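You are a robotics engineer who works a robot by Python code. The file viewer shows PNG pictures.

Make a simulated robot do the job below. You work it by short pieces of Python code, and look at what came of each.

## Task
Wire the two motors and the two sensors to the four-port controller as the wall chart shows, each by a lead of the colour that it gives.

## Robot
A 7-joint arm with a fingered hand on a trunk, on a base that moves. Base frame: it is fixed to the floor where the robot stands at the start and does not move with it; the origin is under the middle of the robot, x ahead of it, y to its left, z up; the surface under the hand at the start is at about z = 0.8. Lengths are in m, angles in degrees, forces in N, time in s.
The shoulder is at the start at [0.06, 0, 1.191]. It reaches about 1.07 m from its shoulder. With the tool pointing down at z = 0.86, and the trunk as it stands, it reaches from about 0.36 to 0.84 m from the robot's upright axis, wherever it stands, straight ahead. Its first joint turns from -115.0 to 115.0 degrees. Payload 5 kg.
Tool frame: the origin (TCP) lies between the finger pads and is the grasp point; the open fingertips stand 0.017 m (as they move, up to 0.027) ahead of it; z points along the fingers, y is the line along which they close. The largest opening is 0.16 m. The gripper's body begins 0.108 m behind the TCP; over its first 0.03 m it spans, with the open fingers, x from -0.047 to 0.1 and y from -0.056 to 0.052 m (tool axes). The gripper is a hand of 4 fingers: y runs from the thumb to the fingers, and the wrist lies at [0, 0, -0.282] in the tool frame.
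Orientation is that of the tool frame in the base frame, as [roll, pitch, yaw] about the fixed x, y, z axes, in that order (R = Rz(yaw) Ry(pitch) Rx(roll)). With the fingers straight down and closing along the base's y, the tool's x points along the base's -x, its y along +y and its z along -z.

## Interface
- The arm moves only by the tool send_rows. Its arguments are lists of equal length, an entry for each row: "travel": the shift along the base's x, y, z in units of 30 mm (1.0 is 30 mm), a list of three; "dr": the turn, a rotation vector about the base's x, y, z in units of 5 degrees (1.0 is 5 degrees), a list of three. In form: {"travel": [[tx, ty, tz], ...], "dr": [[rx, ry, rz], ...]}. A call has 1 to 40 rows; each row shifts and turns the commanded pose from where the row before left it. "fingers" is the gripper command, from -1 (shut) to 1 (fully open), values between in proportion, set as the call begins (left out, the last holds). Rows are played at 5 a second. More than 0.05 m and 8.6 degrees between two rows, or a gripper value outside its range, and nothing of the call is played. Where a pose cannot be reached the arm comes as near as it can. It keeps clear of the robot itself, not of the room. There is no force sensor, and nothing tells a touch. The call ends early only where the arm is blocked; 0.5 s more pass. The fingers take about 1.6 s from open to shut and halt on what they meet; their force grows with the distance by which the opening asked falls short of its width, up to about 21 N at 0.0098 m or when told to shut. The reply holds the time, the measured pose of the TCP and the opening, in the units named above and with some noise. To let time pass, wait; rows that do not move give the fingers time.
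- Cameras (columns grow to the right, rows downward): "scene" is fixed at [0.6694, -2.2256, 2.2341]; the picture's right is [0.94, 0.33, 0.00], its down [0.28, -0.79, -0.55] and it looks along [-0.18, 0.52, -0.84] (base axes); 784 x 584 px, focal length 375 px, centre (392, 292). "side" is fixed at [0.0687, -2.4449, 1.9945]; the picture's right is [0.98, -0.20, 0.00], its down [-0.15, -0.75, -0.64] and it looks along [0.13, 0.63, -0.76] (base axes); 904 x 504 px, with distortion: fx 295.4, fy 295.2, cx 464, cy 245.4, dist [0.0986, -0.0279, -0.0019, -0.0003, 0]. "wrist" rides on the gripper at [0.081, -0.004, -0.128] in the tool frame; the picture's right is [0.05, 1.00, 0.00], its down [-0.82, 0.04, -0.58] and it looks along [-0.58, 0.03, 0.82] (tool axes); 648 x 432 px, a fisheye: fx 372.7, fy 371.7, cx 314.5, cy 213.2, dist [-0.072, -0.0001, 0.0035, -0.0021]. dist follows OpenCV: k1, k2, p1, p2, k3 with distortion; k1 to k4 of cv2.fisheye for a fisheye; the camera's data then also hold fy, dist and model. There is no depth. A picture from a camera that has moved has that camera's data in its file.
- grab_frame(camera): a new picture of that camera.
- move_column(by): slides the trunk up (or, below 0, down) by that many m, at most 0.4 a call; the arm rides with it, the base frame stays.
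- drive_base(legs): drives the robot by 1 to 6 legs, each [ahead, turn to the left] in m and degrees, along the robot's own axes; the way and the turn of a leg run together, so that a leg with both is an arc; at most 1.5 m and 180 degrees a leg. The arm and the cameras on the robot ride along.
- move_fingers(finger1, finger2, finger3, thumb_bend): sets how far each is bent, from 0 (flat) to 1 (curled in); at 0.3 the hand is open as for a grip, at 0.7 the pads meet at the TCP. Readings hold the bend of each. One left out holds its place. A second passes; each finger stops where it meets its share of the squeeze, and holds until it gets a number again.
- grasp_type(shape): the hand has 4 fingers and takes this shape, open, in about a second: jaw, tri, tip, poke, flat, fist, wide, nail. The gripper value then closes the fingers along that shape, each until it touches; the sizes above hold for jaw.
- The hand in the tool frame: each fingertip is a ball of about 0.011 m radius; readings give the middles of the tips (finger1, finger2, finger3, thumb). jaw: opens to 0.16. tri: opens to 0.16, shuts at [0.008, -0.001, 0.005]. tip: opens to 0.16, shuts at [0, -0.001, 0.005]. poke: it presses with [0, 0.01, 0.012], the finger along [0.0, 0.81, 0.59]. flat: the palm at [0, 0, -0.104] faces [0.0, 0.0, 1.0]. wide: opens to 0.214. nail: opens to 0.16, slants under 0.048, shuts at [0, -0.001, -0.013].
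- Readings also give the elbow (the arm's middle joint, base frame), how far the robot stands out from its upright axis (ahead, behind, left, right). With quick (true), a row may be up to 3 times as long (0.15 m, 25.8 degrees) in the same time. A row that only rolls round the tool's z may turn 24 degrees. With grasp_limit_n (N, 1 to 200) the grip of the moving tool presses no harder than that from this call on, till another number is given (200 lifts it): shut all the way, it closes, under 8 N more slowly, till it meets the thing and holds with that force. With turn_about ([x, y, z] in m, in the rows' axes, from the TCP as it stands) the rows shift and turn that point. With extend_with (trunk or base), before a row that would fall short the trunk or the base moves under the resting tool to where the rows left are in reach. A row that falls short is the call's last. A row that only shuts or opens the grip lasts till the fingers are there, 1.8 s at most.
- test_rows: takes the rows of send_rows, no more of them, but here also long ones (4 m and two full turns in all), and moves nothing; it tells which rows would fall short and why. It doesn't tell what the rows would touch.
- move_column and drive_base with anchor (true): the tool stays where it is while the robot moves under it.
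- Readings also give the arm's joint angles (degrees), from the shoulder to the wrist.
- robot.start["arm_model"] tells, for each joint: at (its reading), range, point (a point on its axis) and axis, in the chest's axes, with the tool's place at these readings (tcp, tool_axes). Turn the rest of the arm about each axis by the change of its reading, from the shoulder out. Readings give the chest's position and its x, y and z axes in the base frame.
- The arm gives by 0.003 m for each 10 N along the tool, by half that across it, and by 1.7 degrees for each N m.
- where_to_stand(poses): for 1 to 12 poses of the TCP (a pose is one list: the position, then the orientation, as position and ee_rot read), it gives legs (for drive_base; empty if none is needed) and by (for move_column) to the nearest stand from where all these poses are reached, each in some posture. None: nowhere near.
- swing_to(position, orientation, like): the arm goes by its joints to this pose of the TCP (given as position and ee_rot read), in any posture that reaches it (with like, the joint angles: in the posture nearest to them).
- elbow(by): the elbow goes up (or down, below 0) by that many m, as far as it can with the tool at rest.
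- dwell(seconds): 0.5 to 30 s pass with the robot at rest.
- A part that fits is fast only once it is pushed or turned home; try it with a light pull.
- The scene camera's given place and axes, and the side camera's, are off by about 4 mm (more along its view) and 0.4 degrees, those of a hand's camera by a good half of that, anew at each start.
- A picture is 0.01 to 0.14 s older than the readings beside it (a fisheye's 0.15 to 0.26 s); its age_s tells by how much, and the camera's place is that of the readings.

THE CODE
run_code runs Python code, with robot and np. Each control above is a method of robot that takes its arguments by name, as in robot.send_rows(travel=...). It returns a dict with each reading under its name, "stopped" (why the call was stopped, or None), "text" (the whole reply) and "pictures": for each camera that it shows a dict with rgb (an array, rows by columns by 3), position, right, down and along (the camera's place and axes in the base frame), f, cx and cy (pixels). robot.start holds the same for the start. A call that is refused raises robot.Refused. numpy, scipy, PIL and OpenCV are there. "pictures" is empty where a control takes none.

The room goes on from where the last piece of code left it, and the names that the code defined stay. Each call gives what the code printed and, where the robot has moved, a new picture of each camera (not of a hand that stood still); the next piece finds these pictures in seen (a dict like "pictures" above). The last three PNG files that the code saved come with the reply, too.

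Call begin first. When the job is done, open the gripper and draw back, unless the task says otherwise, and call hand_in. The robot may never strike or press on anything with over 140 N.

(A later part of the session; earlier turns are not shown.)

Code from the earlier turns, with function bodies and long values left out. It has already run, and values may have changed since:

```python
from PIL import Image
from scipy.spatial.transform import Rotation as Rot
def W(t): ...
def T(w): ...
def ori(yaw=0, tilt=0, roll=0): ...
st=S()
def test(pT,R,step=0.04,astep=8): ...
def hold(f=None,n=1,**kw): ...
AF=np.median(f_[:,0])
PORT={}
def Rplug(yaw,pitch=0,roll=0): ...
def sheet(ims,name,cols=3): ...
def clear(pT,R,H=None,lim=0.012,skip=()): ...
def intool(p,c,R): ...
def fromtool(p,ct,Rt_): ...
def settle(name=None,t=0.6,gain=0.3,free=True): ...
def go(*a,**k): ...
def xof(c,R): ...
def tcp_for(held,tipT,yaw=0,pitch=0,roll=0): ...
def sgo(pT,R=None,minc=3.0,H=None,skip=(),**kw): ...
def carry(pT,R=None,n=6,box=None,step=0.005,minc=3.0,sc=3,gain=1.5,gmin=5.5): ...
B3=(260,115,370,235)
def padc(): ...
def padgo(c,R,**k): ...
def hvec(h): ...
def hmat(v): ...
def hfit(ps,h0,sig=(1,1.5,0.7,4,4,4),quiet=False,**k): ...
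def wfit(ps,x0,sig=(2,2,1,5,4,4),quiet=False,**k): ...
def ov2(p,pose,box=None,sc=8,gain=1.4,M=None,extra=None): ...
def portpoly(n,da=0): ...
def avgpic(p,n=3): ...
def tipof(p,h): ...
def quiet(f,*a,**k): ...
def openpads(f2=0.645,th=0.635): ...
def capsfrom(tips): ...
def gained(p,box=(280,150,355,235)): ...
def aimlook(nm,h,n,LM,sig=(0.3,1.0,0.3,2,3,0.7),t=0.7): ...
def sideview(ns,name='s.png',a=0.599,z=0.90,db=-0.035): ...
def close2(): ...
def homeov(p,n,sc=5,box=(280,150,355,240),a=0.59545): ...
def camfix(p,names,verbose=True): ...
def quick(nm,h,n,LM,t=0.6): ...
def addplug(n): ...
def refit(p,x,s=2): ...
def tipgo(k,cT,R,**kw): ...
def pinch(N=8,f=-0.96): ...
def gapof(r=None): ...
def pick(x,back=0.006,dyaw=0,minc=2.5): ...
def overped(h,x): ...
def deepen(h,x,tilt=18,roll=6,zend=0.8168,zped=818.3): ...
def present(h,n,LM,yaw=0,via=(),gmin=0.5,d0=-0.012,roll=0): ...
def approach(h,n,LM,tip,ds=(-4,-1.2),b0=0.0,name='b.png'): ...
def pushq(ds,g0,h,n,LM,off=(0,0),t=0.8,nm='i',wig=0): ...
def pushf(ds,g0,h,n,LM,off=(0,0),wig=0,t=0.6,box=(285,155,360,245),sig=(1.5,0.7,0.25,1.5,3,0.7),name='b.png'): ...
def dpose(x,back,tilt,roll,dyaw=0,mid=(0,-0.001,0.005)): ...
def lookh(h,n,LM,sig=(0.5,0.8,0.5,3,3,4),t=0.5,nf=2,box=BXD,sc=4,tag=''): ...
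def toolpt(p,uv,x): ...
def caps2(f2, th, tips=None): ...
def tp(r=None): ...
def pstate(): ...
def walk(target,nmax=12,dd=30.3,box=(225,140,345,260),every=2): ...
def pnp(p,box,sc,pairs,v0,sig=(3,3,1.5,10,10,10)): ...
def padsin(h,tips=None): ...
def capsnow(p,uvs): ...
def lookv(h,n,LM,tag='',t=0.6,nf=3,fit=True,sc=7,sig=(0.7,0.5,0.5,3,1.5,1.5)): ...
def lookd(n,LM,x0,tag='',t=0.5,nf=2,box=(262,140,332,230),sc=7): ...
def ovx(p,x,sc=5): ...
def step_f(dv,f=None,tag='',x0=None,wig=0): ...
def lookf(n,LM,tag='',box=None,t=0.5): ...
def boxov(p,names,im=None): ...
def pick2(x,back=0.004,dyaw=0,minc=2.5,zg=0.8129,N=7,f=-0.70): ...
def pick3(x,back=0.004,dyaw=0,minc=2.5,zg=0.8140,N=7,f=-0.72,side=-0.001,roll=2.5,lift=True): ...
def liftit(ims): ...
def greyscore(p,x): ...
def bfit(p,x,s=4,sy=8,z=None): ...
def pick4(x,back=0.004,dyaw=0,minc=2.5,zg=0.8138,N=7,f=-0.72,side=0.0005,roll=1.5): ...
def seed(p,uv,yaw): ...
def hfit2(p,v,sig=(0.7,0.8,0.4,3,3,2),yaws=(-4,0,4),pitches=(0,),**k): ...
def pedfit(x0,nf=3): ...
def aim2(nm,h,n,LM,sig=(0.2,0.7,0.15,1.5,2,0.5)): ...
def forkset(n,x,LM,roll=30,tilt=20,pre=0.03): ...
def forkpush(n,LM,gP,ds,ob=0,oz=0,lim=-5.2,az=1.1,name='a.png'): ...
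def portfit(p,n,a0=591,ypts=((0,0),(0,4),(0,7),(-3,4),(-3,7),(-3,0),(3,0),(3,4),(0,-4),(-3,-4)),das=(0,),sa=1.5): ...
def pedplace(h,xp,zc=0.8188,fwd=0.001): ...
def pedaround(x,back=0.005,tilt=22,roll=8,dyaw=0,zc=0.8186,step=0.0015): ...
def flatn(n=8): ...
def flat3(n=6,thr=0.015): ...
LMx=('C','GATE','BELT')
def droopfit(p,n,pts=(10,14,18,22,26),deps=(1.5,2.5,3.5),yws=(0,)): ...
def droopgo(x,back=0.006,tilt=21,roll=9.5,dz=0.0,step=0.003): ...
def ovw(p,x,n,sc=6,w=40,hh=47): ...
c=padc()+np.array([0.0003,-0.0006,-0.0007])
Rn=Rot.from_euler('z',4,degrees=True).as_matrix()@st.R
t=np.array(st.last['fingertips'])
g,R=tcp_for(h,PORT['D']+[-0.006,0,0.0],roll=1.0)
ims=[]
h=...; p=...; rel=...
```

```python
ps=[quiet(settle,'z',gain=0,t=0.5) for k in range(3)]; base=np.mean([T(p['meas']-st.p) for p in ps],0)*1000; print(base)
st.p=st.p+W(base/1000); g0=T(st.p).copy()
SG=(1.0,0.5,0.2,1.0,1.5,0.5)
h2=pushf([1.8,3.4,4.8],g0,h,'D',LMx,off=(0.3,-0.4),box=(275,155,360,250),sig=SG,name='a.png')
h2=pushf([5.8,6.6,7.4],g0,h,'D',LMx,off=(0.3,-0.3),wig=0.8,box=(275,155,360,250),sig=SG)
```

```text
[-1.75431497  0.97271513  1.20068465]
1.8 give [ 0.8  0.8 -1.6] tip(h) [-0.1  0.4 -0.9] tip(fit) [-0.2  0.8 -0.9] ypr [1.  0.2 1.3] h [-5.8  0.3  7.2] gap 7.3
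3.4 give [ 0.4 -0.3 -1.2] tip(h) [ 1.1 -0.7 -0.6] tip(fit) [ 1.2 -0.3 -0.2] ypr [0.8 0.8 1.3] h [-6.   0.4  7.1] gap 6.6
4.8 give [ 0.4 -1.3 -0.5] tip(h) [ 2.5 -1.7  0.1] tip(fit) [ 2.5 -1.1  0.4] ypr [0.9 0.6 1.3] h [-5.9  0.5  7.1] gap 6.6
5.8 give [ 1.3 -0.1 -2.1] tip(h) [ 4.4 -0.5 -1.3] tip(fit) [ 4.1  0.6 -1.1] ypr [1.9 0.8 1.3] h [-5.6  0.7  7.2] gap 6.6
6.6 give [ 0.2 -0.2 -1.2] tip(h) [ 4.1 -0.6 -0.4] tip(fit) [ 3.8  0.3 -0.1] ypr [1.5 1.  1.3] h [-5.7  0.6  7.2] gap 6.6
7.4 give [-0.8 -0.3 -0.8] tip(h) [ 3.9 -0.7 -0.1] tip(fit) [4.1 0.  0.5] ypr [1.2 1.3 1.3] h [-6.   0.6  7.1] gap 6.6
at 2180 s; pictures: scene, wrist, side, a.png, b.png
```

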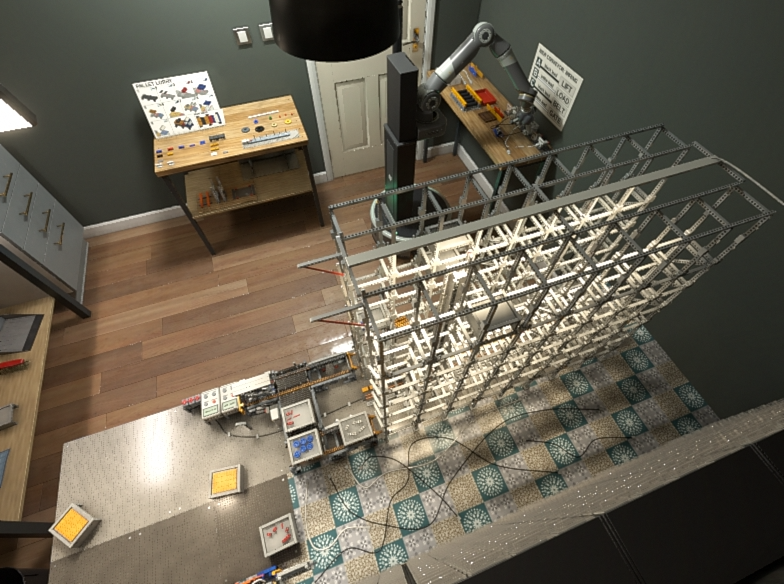

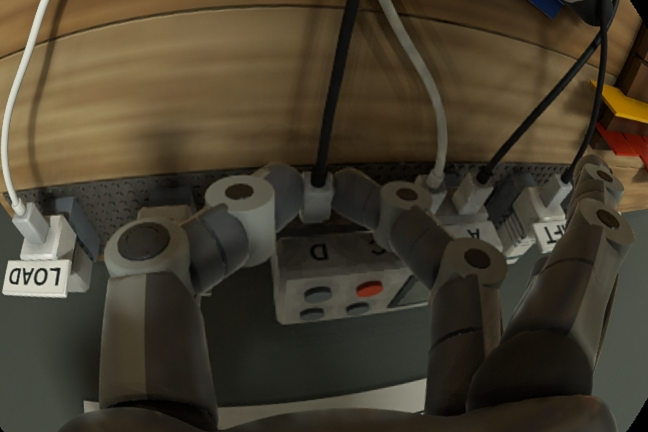

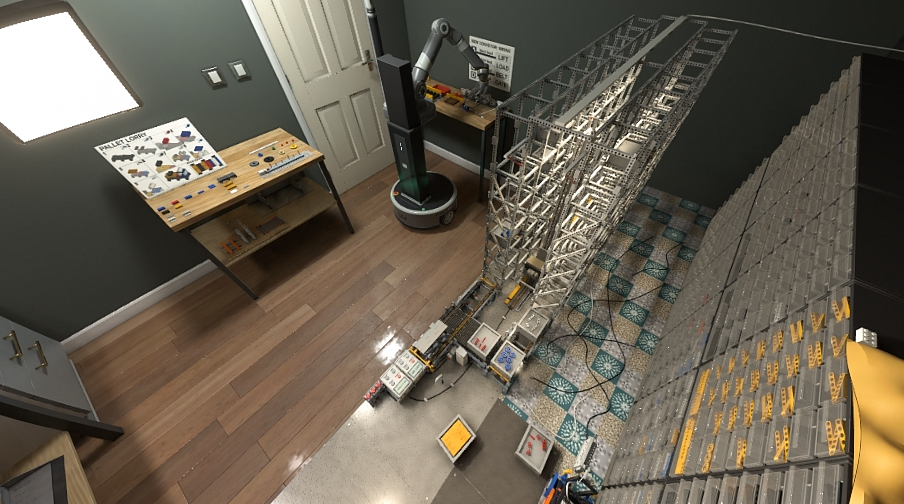

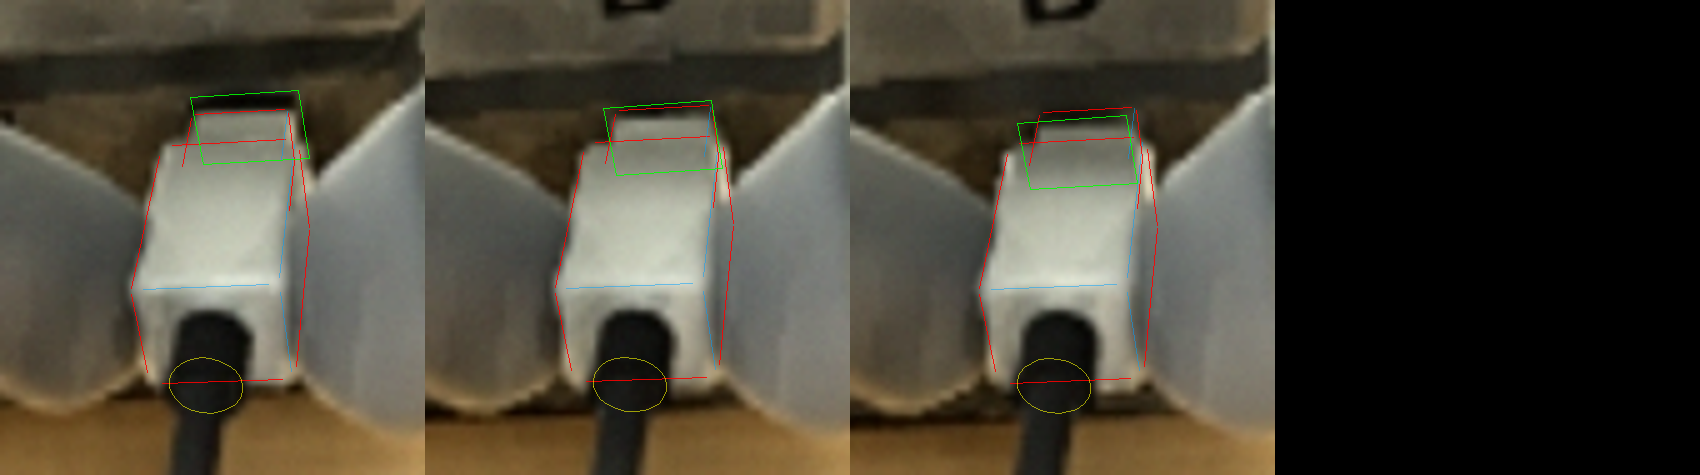

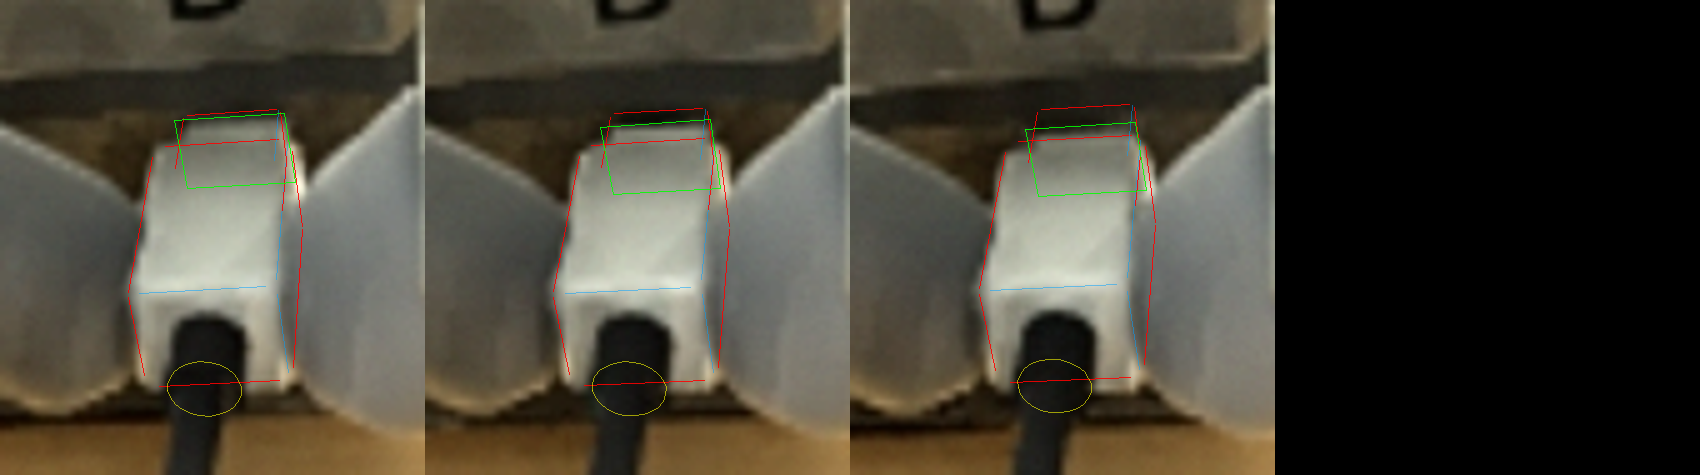

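```python
h2=pushf([8.1,8.8,9.5],g0,h,'D',LMx,off=(0.3,-0.2),wig=1.1,box=(275,155,360,250),sig=SG)
```

```text
8.1 give [-1.4  0.1 -1.3] tip(h) [ 4.  -0.3 -0.5] tip(fit) [ 3.8  0.6 -0.2] ypr [1.4 0.8 1.3] h [-5.7  0.6  7.2] gap 6.6
8.8 give [-1.2 -1.2 -0.7] tip(h) [ 4.9 -1.5  0.1] tip(fit) [ 4.6 -0.5  0.6] ypr [1.5 1.4 1.4] h [-5.6  0.8  7.1] gap 6.6
9.5 give [-1.7  0.3 -1.1] tip(h) [ 5.1 -0.2 -0.3] tip(fit) [4.8 0.7 0.2] ypr [1.1 1.3 1.4] h [-5.6  0.8  7.1] gap 6.6
at 2189 s; pictures: scene, wrist, side, b.png
```

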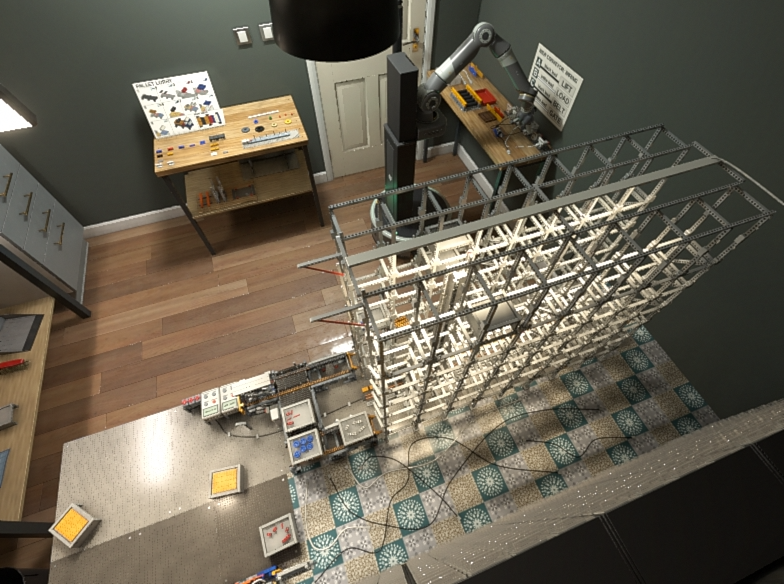

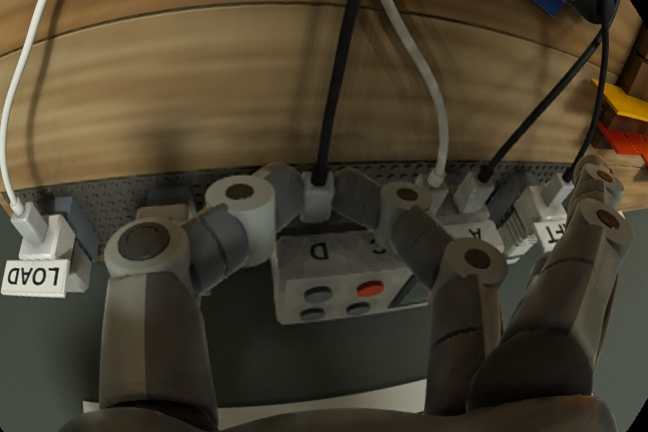

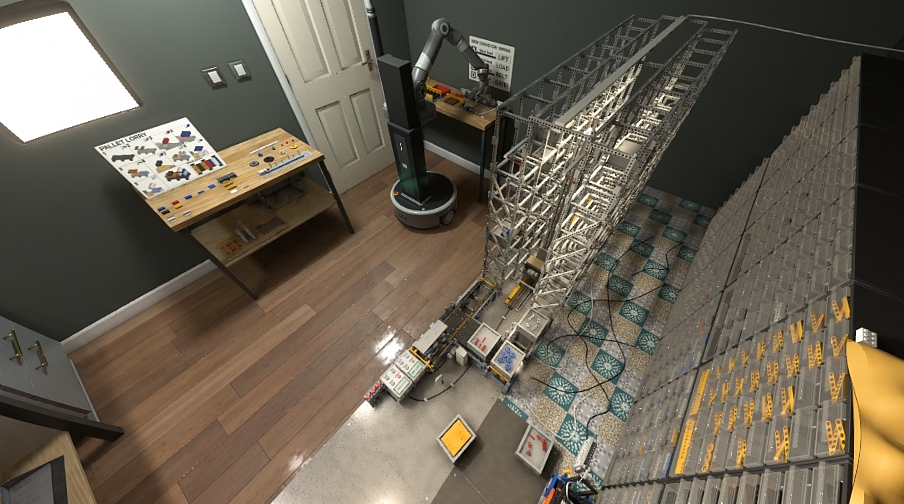

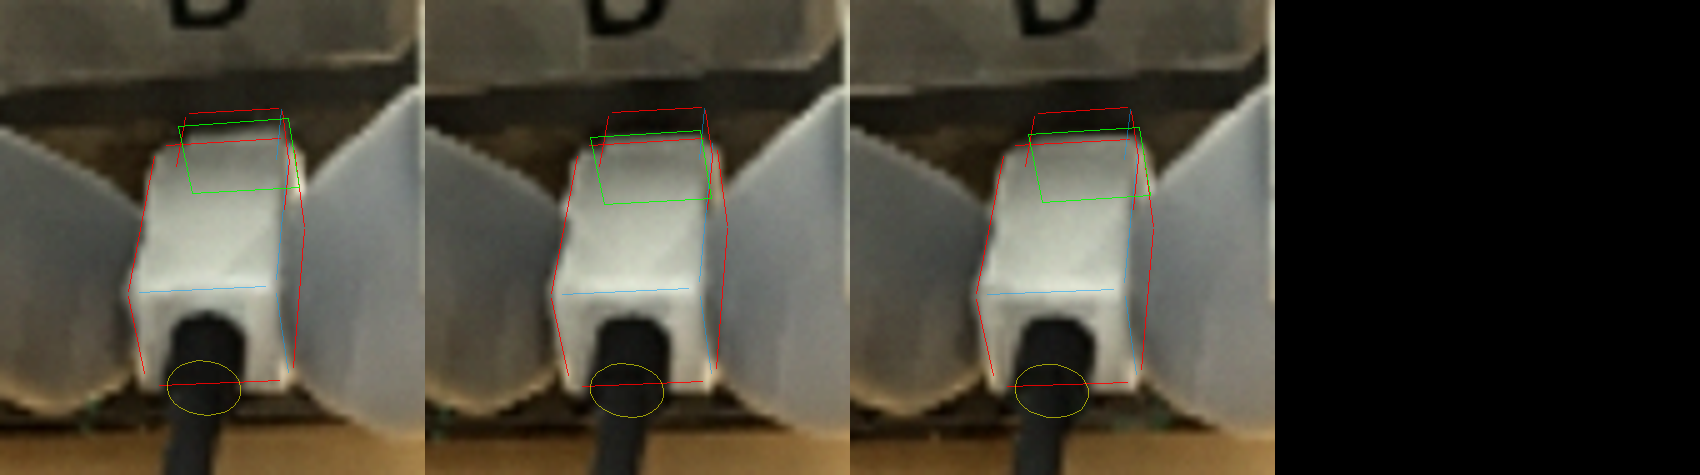

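```python
h2=pushf([10.1],g0,h,'D',LMx,off=(0.3,-0.2),wig=1.1,box=(275,155,360,250),sig=SG,name='a.png')
h2=pushf([8.5,7.3,6.2,7.6],g0,h,'D',LMx,off=(0.3,-0.2),box=(275,155,360,250),sig=SG)
```

```text
10.1 give [-1.1 -1.1 -1. ] tip(h) [ 6.2 -1.5 -0.2] tip(fit) [ 5.8 -0.6  0.3] ypr [1.  1.4 1.4] h [-5.4  0.8  7.1] gap 6.6
8.5 give [-0.5 -0.2 -1.2] tip(h) [ 5.3 -0.6 -0.4] tip(fit) [5.1 0.5 0. ] ypr [1.7 1.2 1.3] h [-5.6  0.8  7.1] gap 6.6
7.3 give [ 0.7 -0.2 -1.3] tip(h) [ 5.3 -0.6 -0.5] tip(fit) [5.1 0.5 0. ] ypr [1.5 1.2 1.3] h [-5.7  0.8  7.1] gap 6.6
6.2 give [ 1.8 -0.1 -1.1] tip(h) [ 5.3 -0.5 -0.2] tip(fit) [5.4 0.3 0.1] ypr [0.7 0.5 1.3] h [-5.9  0.8  7.1] gap 7.9
7.6 give [ 0.6 -0.1 -1.4] tip(h) [ 5.5 -0.6 -0.6] tip(fit) [ 5.4  0.5 -0.1] ypr [1.  1.  1.3] h [-5.8  0.9  7.1] gap 7.9
at 2196 s; pictures: scene, wrist, side, a.png, b.png
```

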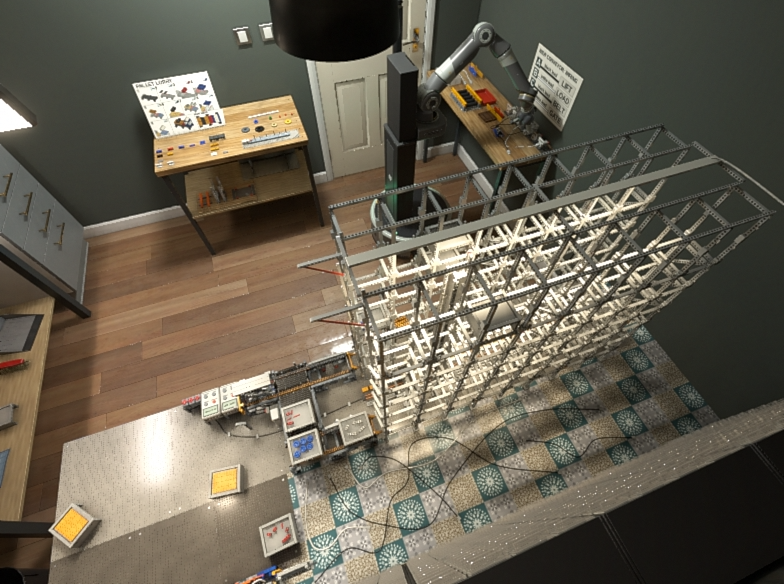

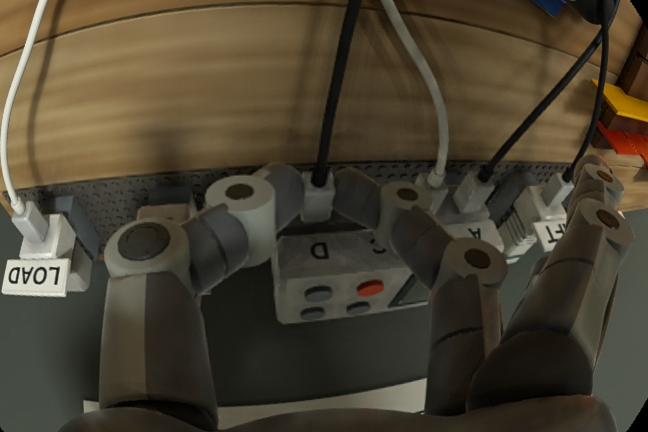

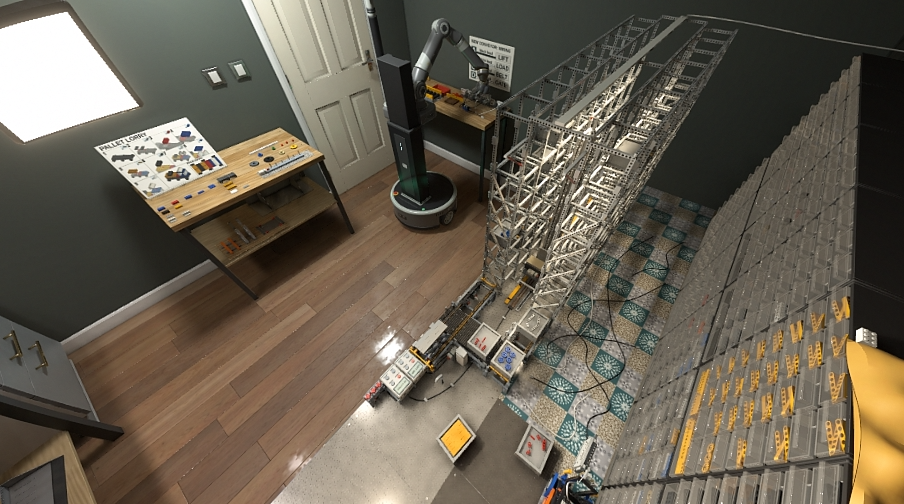

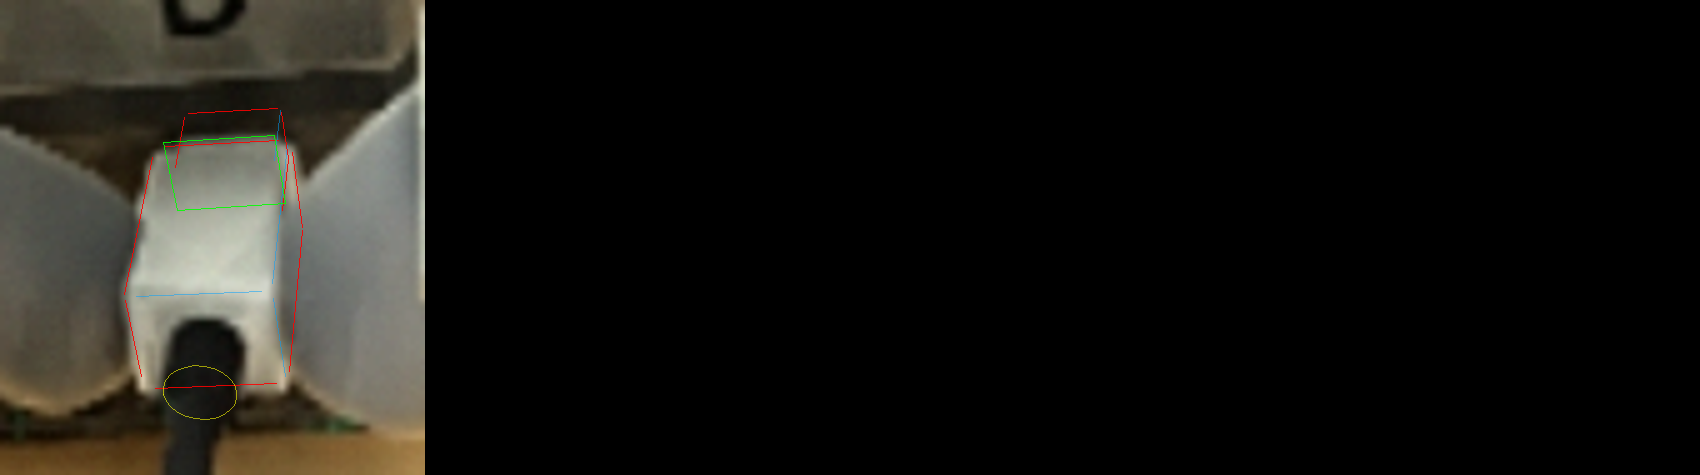

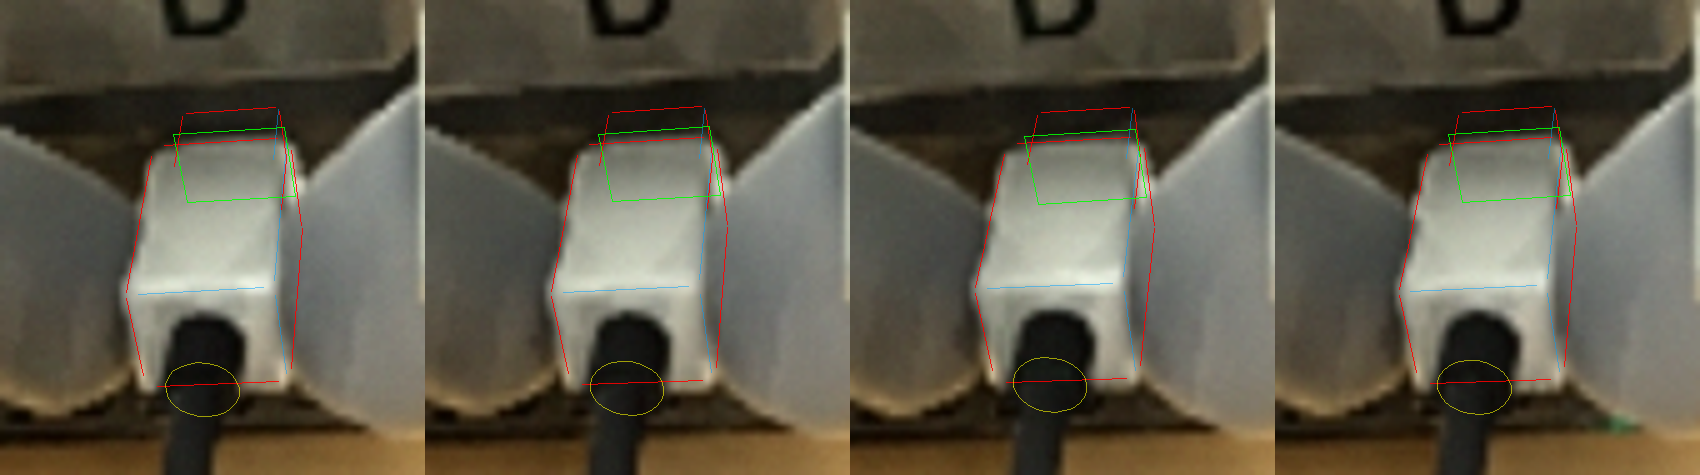

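```python
hold(None,1,grasp_limit_n=200); openpads(); print(tp())
go(T(st.p)+[-0.004,0,0.028],step=0.005)
p=avgpic(quiet(settle,'r',gain=0.5),3); camfix(p,LMx,True); xD=portfit(p,'D',a0=592,ypts=((0,0),(0,4),(-3,2),(3,2),(0,8)),das=(0,-1.2))
sheet([ovw(p,xD,'D')],'b.png',1)
```

```text
f2 [23.3  6.2] th [-27.9   3.2] dist 51.3 ang 3.4 bend [0.01, 0.64, 0.0, 0.63]
   cam shift [-0.4   0.43 -0.61] true-cmd [-0.05  0.07 -0.82] ['GATE']
  s 195 [ 592.1 -453.9  837.3    1.     0.6   -3.9] tip [ 4.8 -0.1  0.6]
  s 184 [ 593.3 -453.6  836.5    0.6    2.3   -4.5] tip [ 6.  -0.   0.3]
  s 176 [ 591.9 -453.9  837.4    1.1    0.1   -4. ] tip [ 4.6 -0.1  0.5]
at 2200 s; pictures: scene, wrist, side, b.png
```

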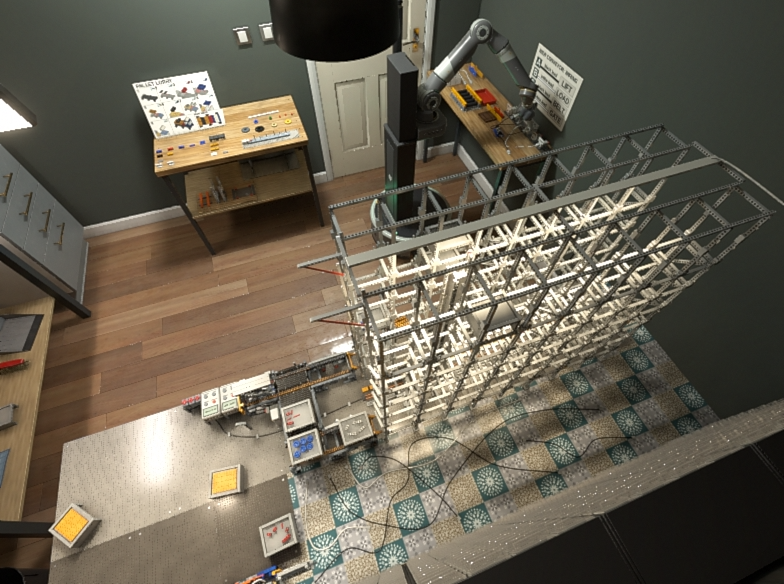

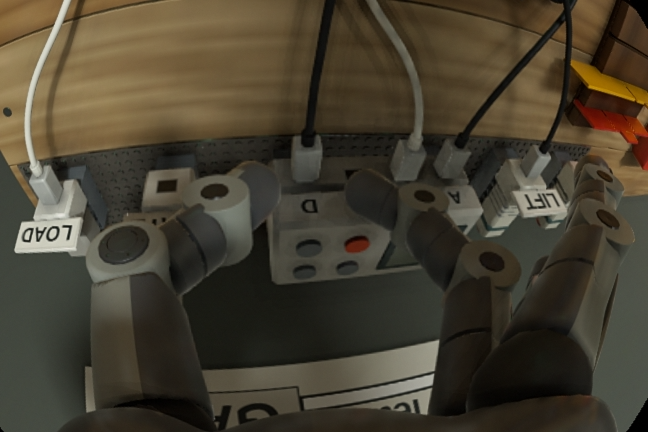

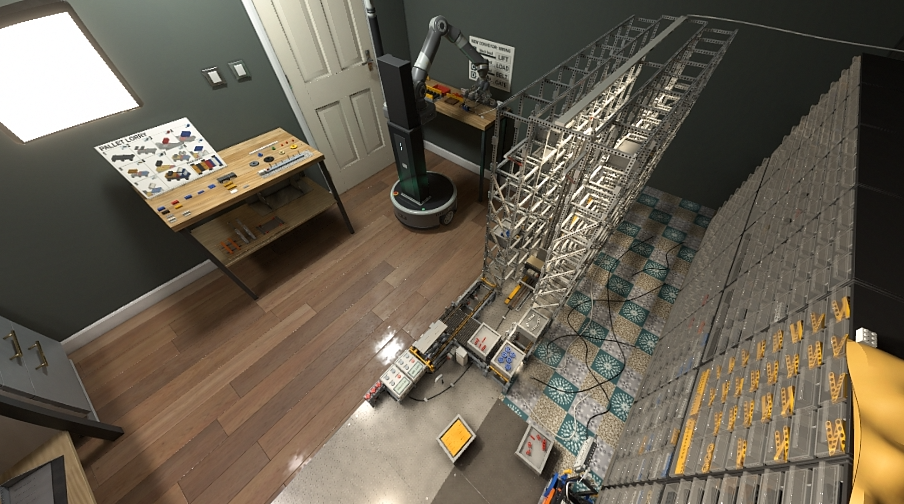

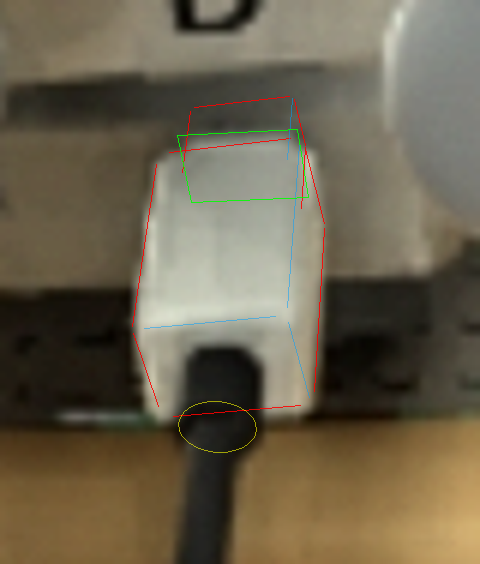

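```python
sgo([0.565,-0.47,0.90],step=0.01)
st.last=robot.move_fingers(thumb_bend=0.58); 
for b in (0.68,0.70,0.72,0.74,0.76,0.70):
    st.last=robot.move_fingers(finger2=b); print(b,tp())
for b in (0.60,0.62,0.64,0.66,0.61):
    st.last=robot.move_fingers(thumb_bend=b); print(b,tp())
p=avgpic(quiet(settle,'r',gain=0.5),2)
Image.fromarray(gained(p)['rgb']).crop((60,130,560,330)).resize((1500,600),Image.BICUBIC).save('a.png')
```

```text
0.68 f2 [15.1  5.8] th [-39.3   3.3] dist 54.5 ang 2.6 bend [0.01, 0.68, 0.0, 0.57]
0.7 f2 [11.1  6. ] th [-39.3   3.3] dist 50.5 ang 3.1 bend [0.01, 0.7, 0.0, 0.57]
0.72 f2 [6.  2.7] th [-39.3   3.3] dist 45.3 ang -0.8 bend [0.01, 0.72, 0.0, 0.57]
0.74 f2 [1.8 1.5] th [-39.3   3.3] dist 41.1 ang -2.5 bend [0.01, 0.74, 0.0, 0.57]
0.76 f2 [-1.2 -3.1] th [-39.3   3.3] dist 38.6 ang -9.5 bend [0.01, 0.76, 0.0, 0.57]
0.7 f2 [9.3 4.9] th [-39.3   3.3] dist 48.6 ang 1.9 bend [0.01, 0.71, 0.0, 0.57]
0.6 f2 [10.7  7.9] th [-32.9   4. ] dist 43.8 ang 5.1 bend [0.01, 0.7, 0.0, 0.6]
0.62 f2 [10.7  7.9] th [-29.1   3.8] dist 40.0 ang 5.9 bend [0.01, 0.7, 0.0, 0.61]
0.64 f2 [10.7  7.9] th [-25.7   4.1] dist 36.6 ang 6.0 bend [0.01, 0.7, 0.0, 0.63]
0.66 f2 [10.7  7.9] th [-19.6   4.7] dist 30.5 ang 6.0 bend [0.01, 0.7, 0.0, 0.66]
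0.61 f2 [10.7  7.9] th [-30.8   4.2] dist 41.7 ang 5.1 bend [0.01, 0.7, 0.0, 0.61]
at 2213 s; pictures: scene, wrist, side, a.png
```

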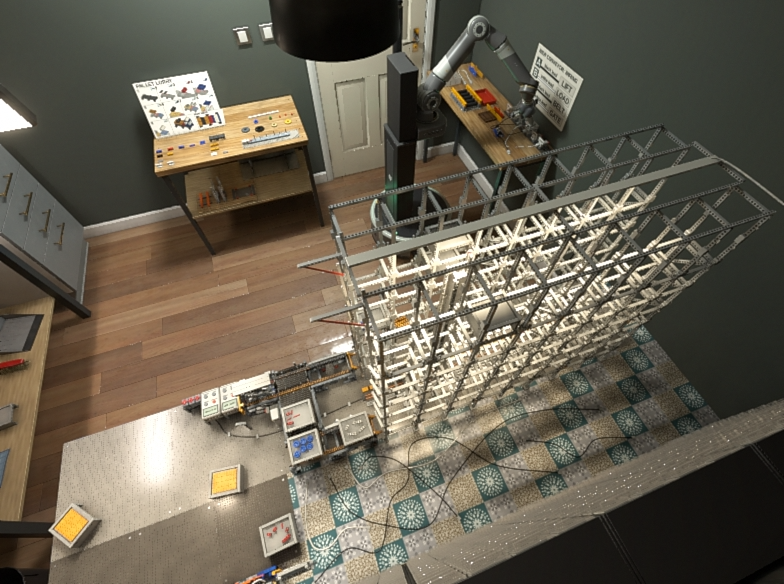

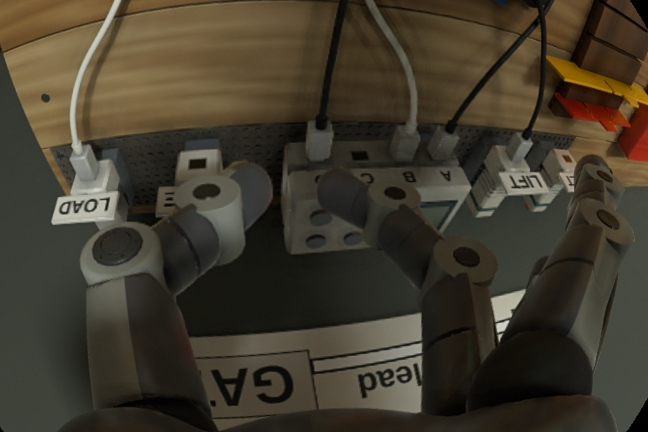

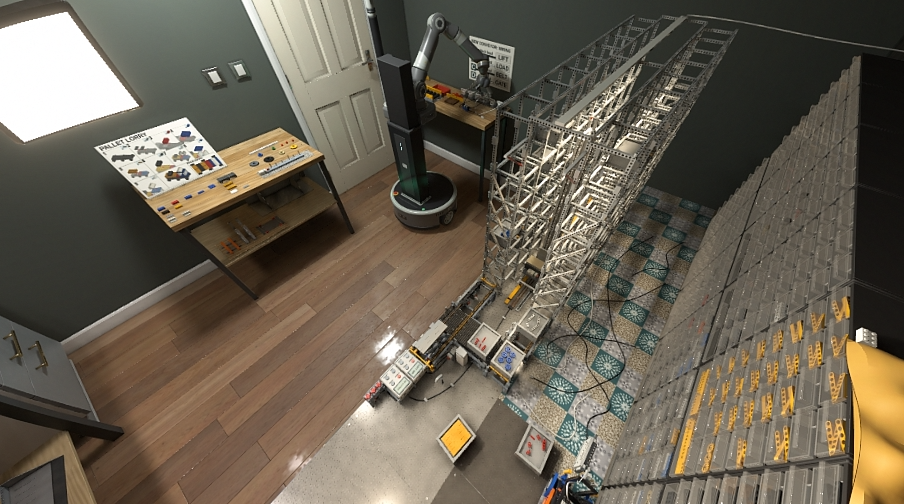

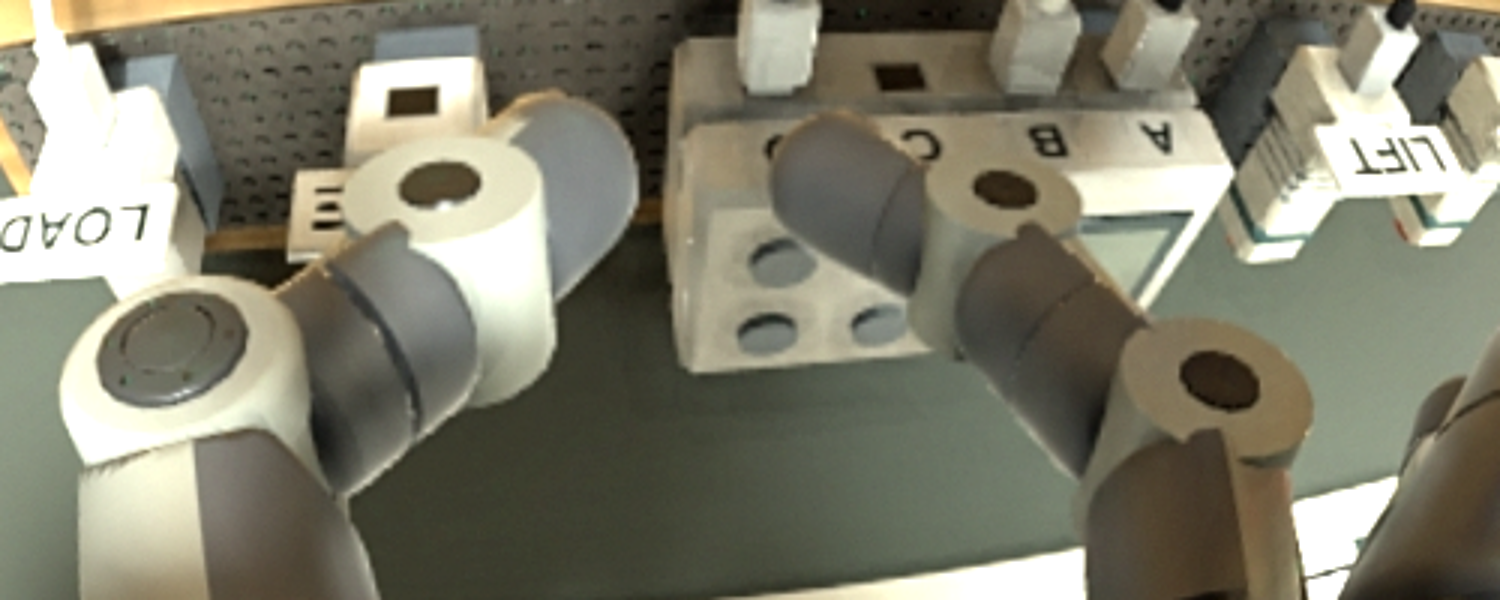

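```python
HO=capsnow(p,[(206.5,191.5),(117.5,246),(395,193),(466.5,256.5)])
print([toolpt(p,uv,x) for uv,x in zip([(206.5,191.5),(117.5,246),(395,193),(466.5,256.5)],(0.014,0.0155,0.0115,0.0125))])
def vpose(x,roll,tilt=16,back=6.0,f2=(-1.2,13.5),f2t=(3.0,0.8)):
    Rh=ori(x[3],tilt,roll); c=np.array(x[:3])/1000+np.array([-back,f2[0],f2[1]])/1000
    return c-T(Rh@np.array([0,f2t[0],f2t[1]])/1000),Rh
xD=np.array([592.0,-453.6,836.9,0,0,0])
for roll in (58,60,62,64):
    g,R=vpose(xD,roll); P=[T(R@np.array([0,y,z])/1000)+g for y,z in ((10.7,7),(5.5,2.5),(3,0.8),(-30.8,4.2),(-27.2,6))]
    print(roll,np.round(g,4),clear(g,R,HO,lim=0.012),[np.round(q_*1000-xD[:3],1).tolist() for q_ in P])
print(test(g,R)[:200])
```

```text
[array([ 14. , -39.1, -21.8]), array([ 15.5, -60. , -55.6]), array([ 11.5,  29.6, -13.7]), array([ 12.5,  46.4, -50.4])]
58 [ 0.5858 -0.457   0.8483] {'th/table': 6.0, 'f2/ctrl': 7.3, 'th/ctrl': 7.3} [[-4.3, 7.9, 16.9], [-5.5, 1.5, 14.8], [-6.0, -1.2, 13.5], [-5.1, -16.3, -16.9], [-4.6, -13.0, -14.8]]
60 [ 0.5858 -0.457   0.8482] {'th/table': 5.5, 'f2/ctrl': 7.3, 'th/ctrl': 7.3} [[-4.3, 7.8, 17.2], [-5.5, 1.5, 14.8], [-6.0, -1.2, 13.5], [-5.1, -15.3, -17.4], [-4.6, -12.0, -15.2]]
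62 [ 0.5858 -0.4569  0.8481] {'th/table': 4.2, 'f2/ctrl': 7.3, 'th/ctrl': 7.3} [[-4.3, 7.7, 17.5], [-5.5, 1.4, 14.9], [-6.0, -1.2, 13.5], [-5.1, -14.2, -17.9], [-4.6, -11.0, -15.5]]
64 [ 0.5858 -0.4568  0.848 ] {'th/table': 1.5, 'f2/ctrl': 7.3, 'th/ctrl': 7.3} [[-4.3, 7.5, 17.8], [-5.5, 1.4, 15.0], [-6.0, -1.2, 13.5], [-5.1, -13.1, -18.3], [-4.6, -9.9, -15.8]]
every row is in reach
fingertips at the last pose, as now bent (base frame): [[0.686, 0.034, 0.964], [0.737, 0.027, 0.855], [0.74, 0.059, 0.971], [0.75, 0.01, 0.818]]
at 2213 s; pictures: scene, wrist, side
```

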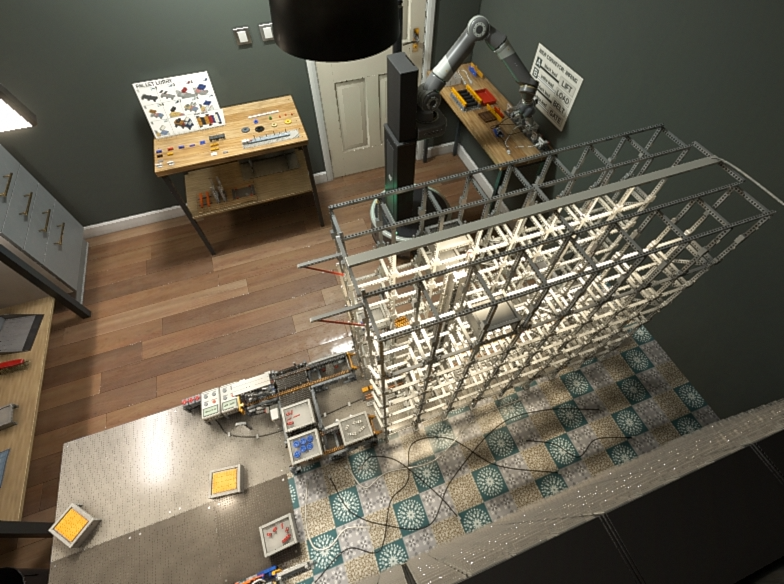

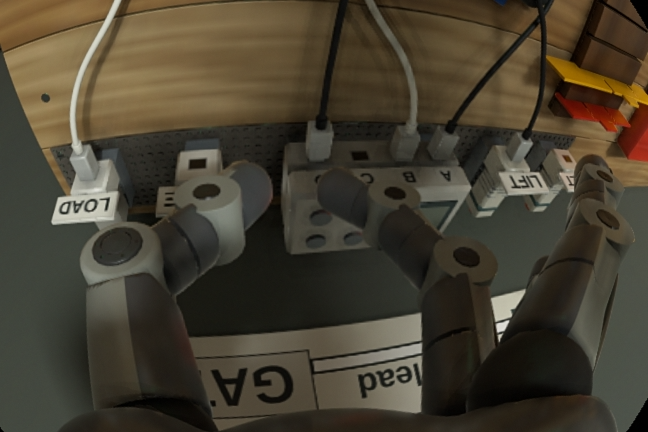

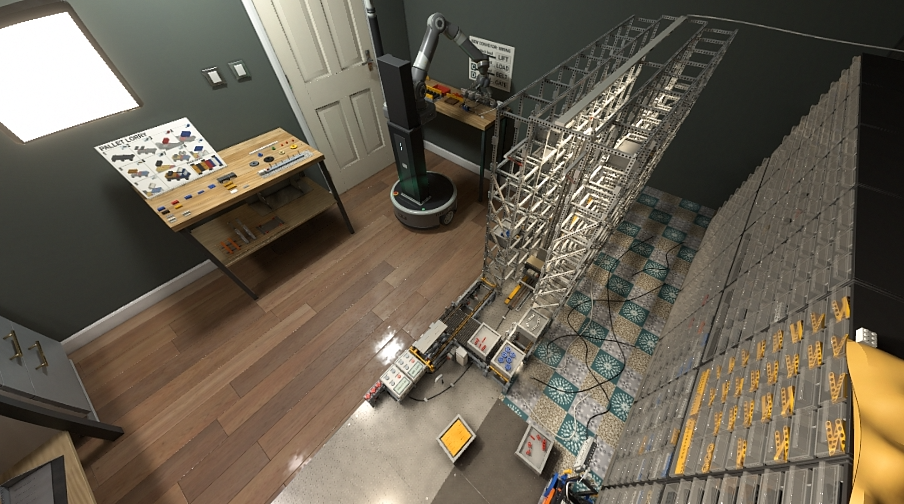

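```python
g,Rv=vpose(xD,62); zt=T(Rv@np.array([0,0,1.0]))
sgo(g-zt*0.035+[-0.008,0,0.035],Rv,H=HO,step=0.01,astep=4,minc=5)
sgo(g-zt*0.03+[0,0,0.003],Rv,H=HO,step=0.006,minc=3)
p=avgpic(quiet(settle,'r',gain=0.5),3); camfix(p,LMx,True); x2=portfit(p,'D',a0=592,ypts=((0,0),(0,3),(-3,0),(3,0)))
print(tp()); sheet([ovw(p,x2,'D',w=60,hh=60,sc=5)],'b.png',1)
```

```text
cam shift [0.08 1.52 0.14] true-cmd [0.23 0.9  0.36] ['C', 'BELT']
  s 122 [ 590.9 -454.3  837.7    1.    -1.9    5.1] tip [ 3.5 -0.6  0.2]
  s 116 [ 591.7 -453.7  837.3    0.1   -1.7    5.4] tip [ 4.4 -0.2 -0.2]
  s 111 [ 592.  -453.4  837.1    0.3   -0.6    3.6] tip [ 4.7  0.2 -0.1]
f2 [10.7  7.9] th [-30.8   4.2] dist 41.7 ang 5.1 bend [0.01, 0.7, 0.0, 0.61]
at 2219 s; pictures: scene, wrist, side, b.png
```

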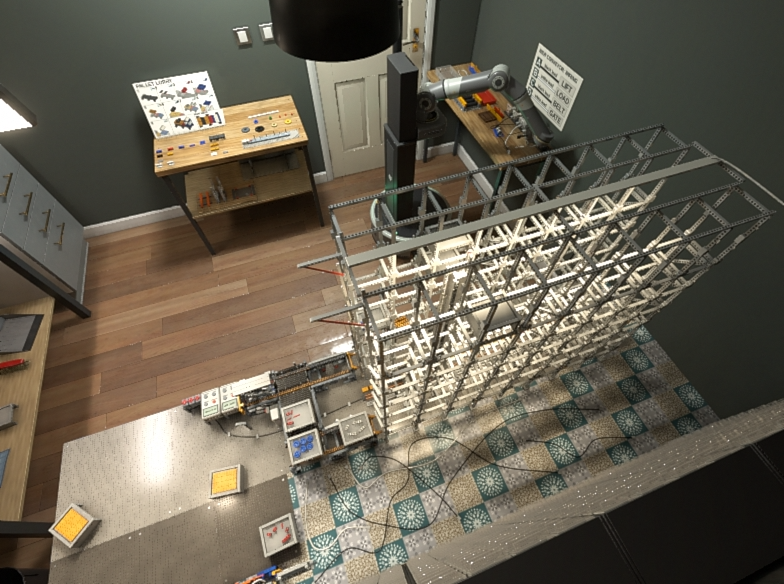

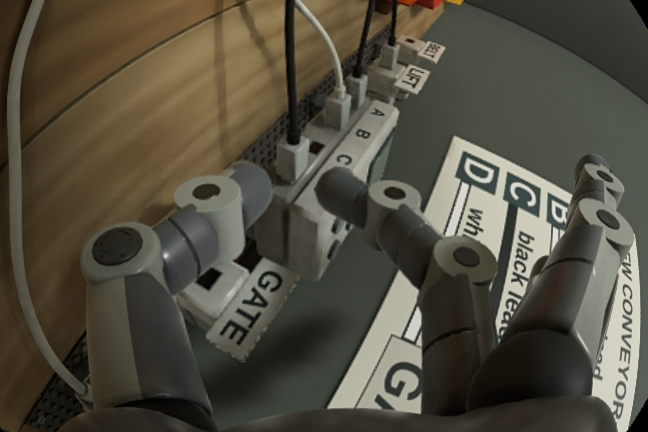

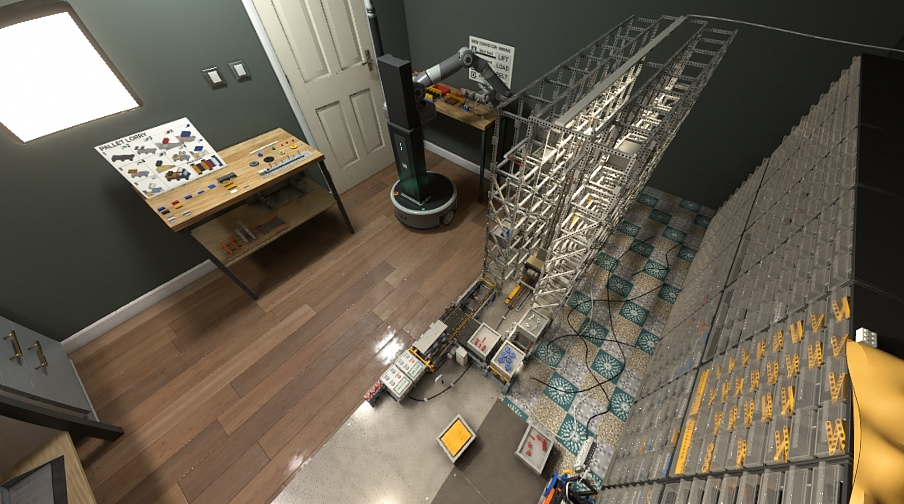

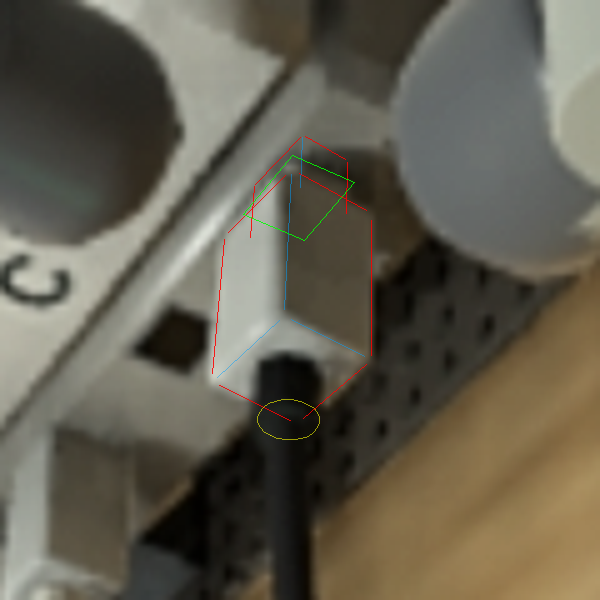

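```python
off=T(p['tcp']-st.p)
sgo(g-zt*0.008-off*0.6,Rv,H=HO,step=0.004,minc=2.5); sgo(g-off*0.6,Rv,H=HO,step=0.002,minc=2.5)
p=avgpic(quiet(settle,'r',gain=0),3); camfix(p,LMx,True)
x2=wfit([gained(p)],[591.8,-453.6,837.0,0.3,-0.5,1],sig=(0.7,0.4,0.4,1.5,1.5,3),amin=AF-0.001,srs=(3,2,1.5,1.2)); hh=intool(p,W(x2[:3]/1000),Rplug(*x2[3:]))
print(np.round(hvec(hh),1),*padsin(hh),tp(),'err',np.round((g-T(p['tcp']))*1000,1)); sheet([ovw(p,x2,'D',w=60,hh=60,sc=5)],'b.png',1)
```

```text
clear {'th/table': 7.6}
clear {'th/table': 4.0, 'f2/ctrl': 7.5, 'th/ctrl': 7.5}
   cam shift [-0.41  0.77 -0.62] true-cmd [-0.34  0.78  0.31] ['C', 'GATE', 'BELT']
world abz,yaw,pitch,roll [ 591.92 -453.81  837.05   -0.86   -1.94    6.98] sd [0.39 0.28 0.17 0.6  0.42 1.24] n 36 med 0.21
[ -4.2  -8.6   9.2 -16.1  -2.4 -55.1] [-5.3 10.8 15.7] [ -4.7 -15.8 -16.3] f2 [10.7  7.9] th [-30.8   4.2] dist 41.7 ang 5.1 bend [0.01, 0.7, 0.0, 0.61] err [ 0.5 -0.2 -0.1]
at 2222 s; pictures: scene, wrist, side, b.png
```

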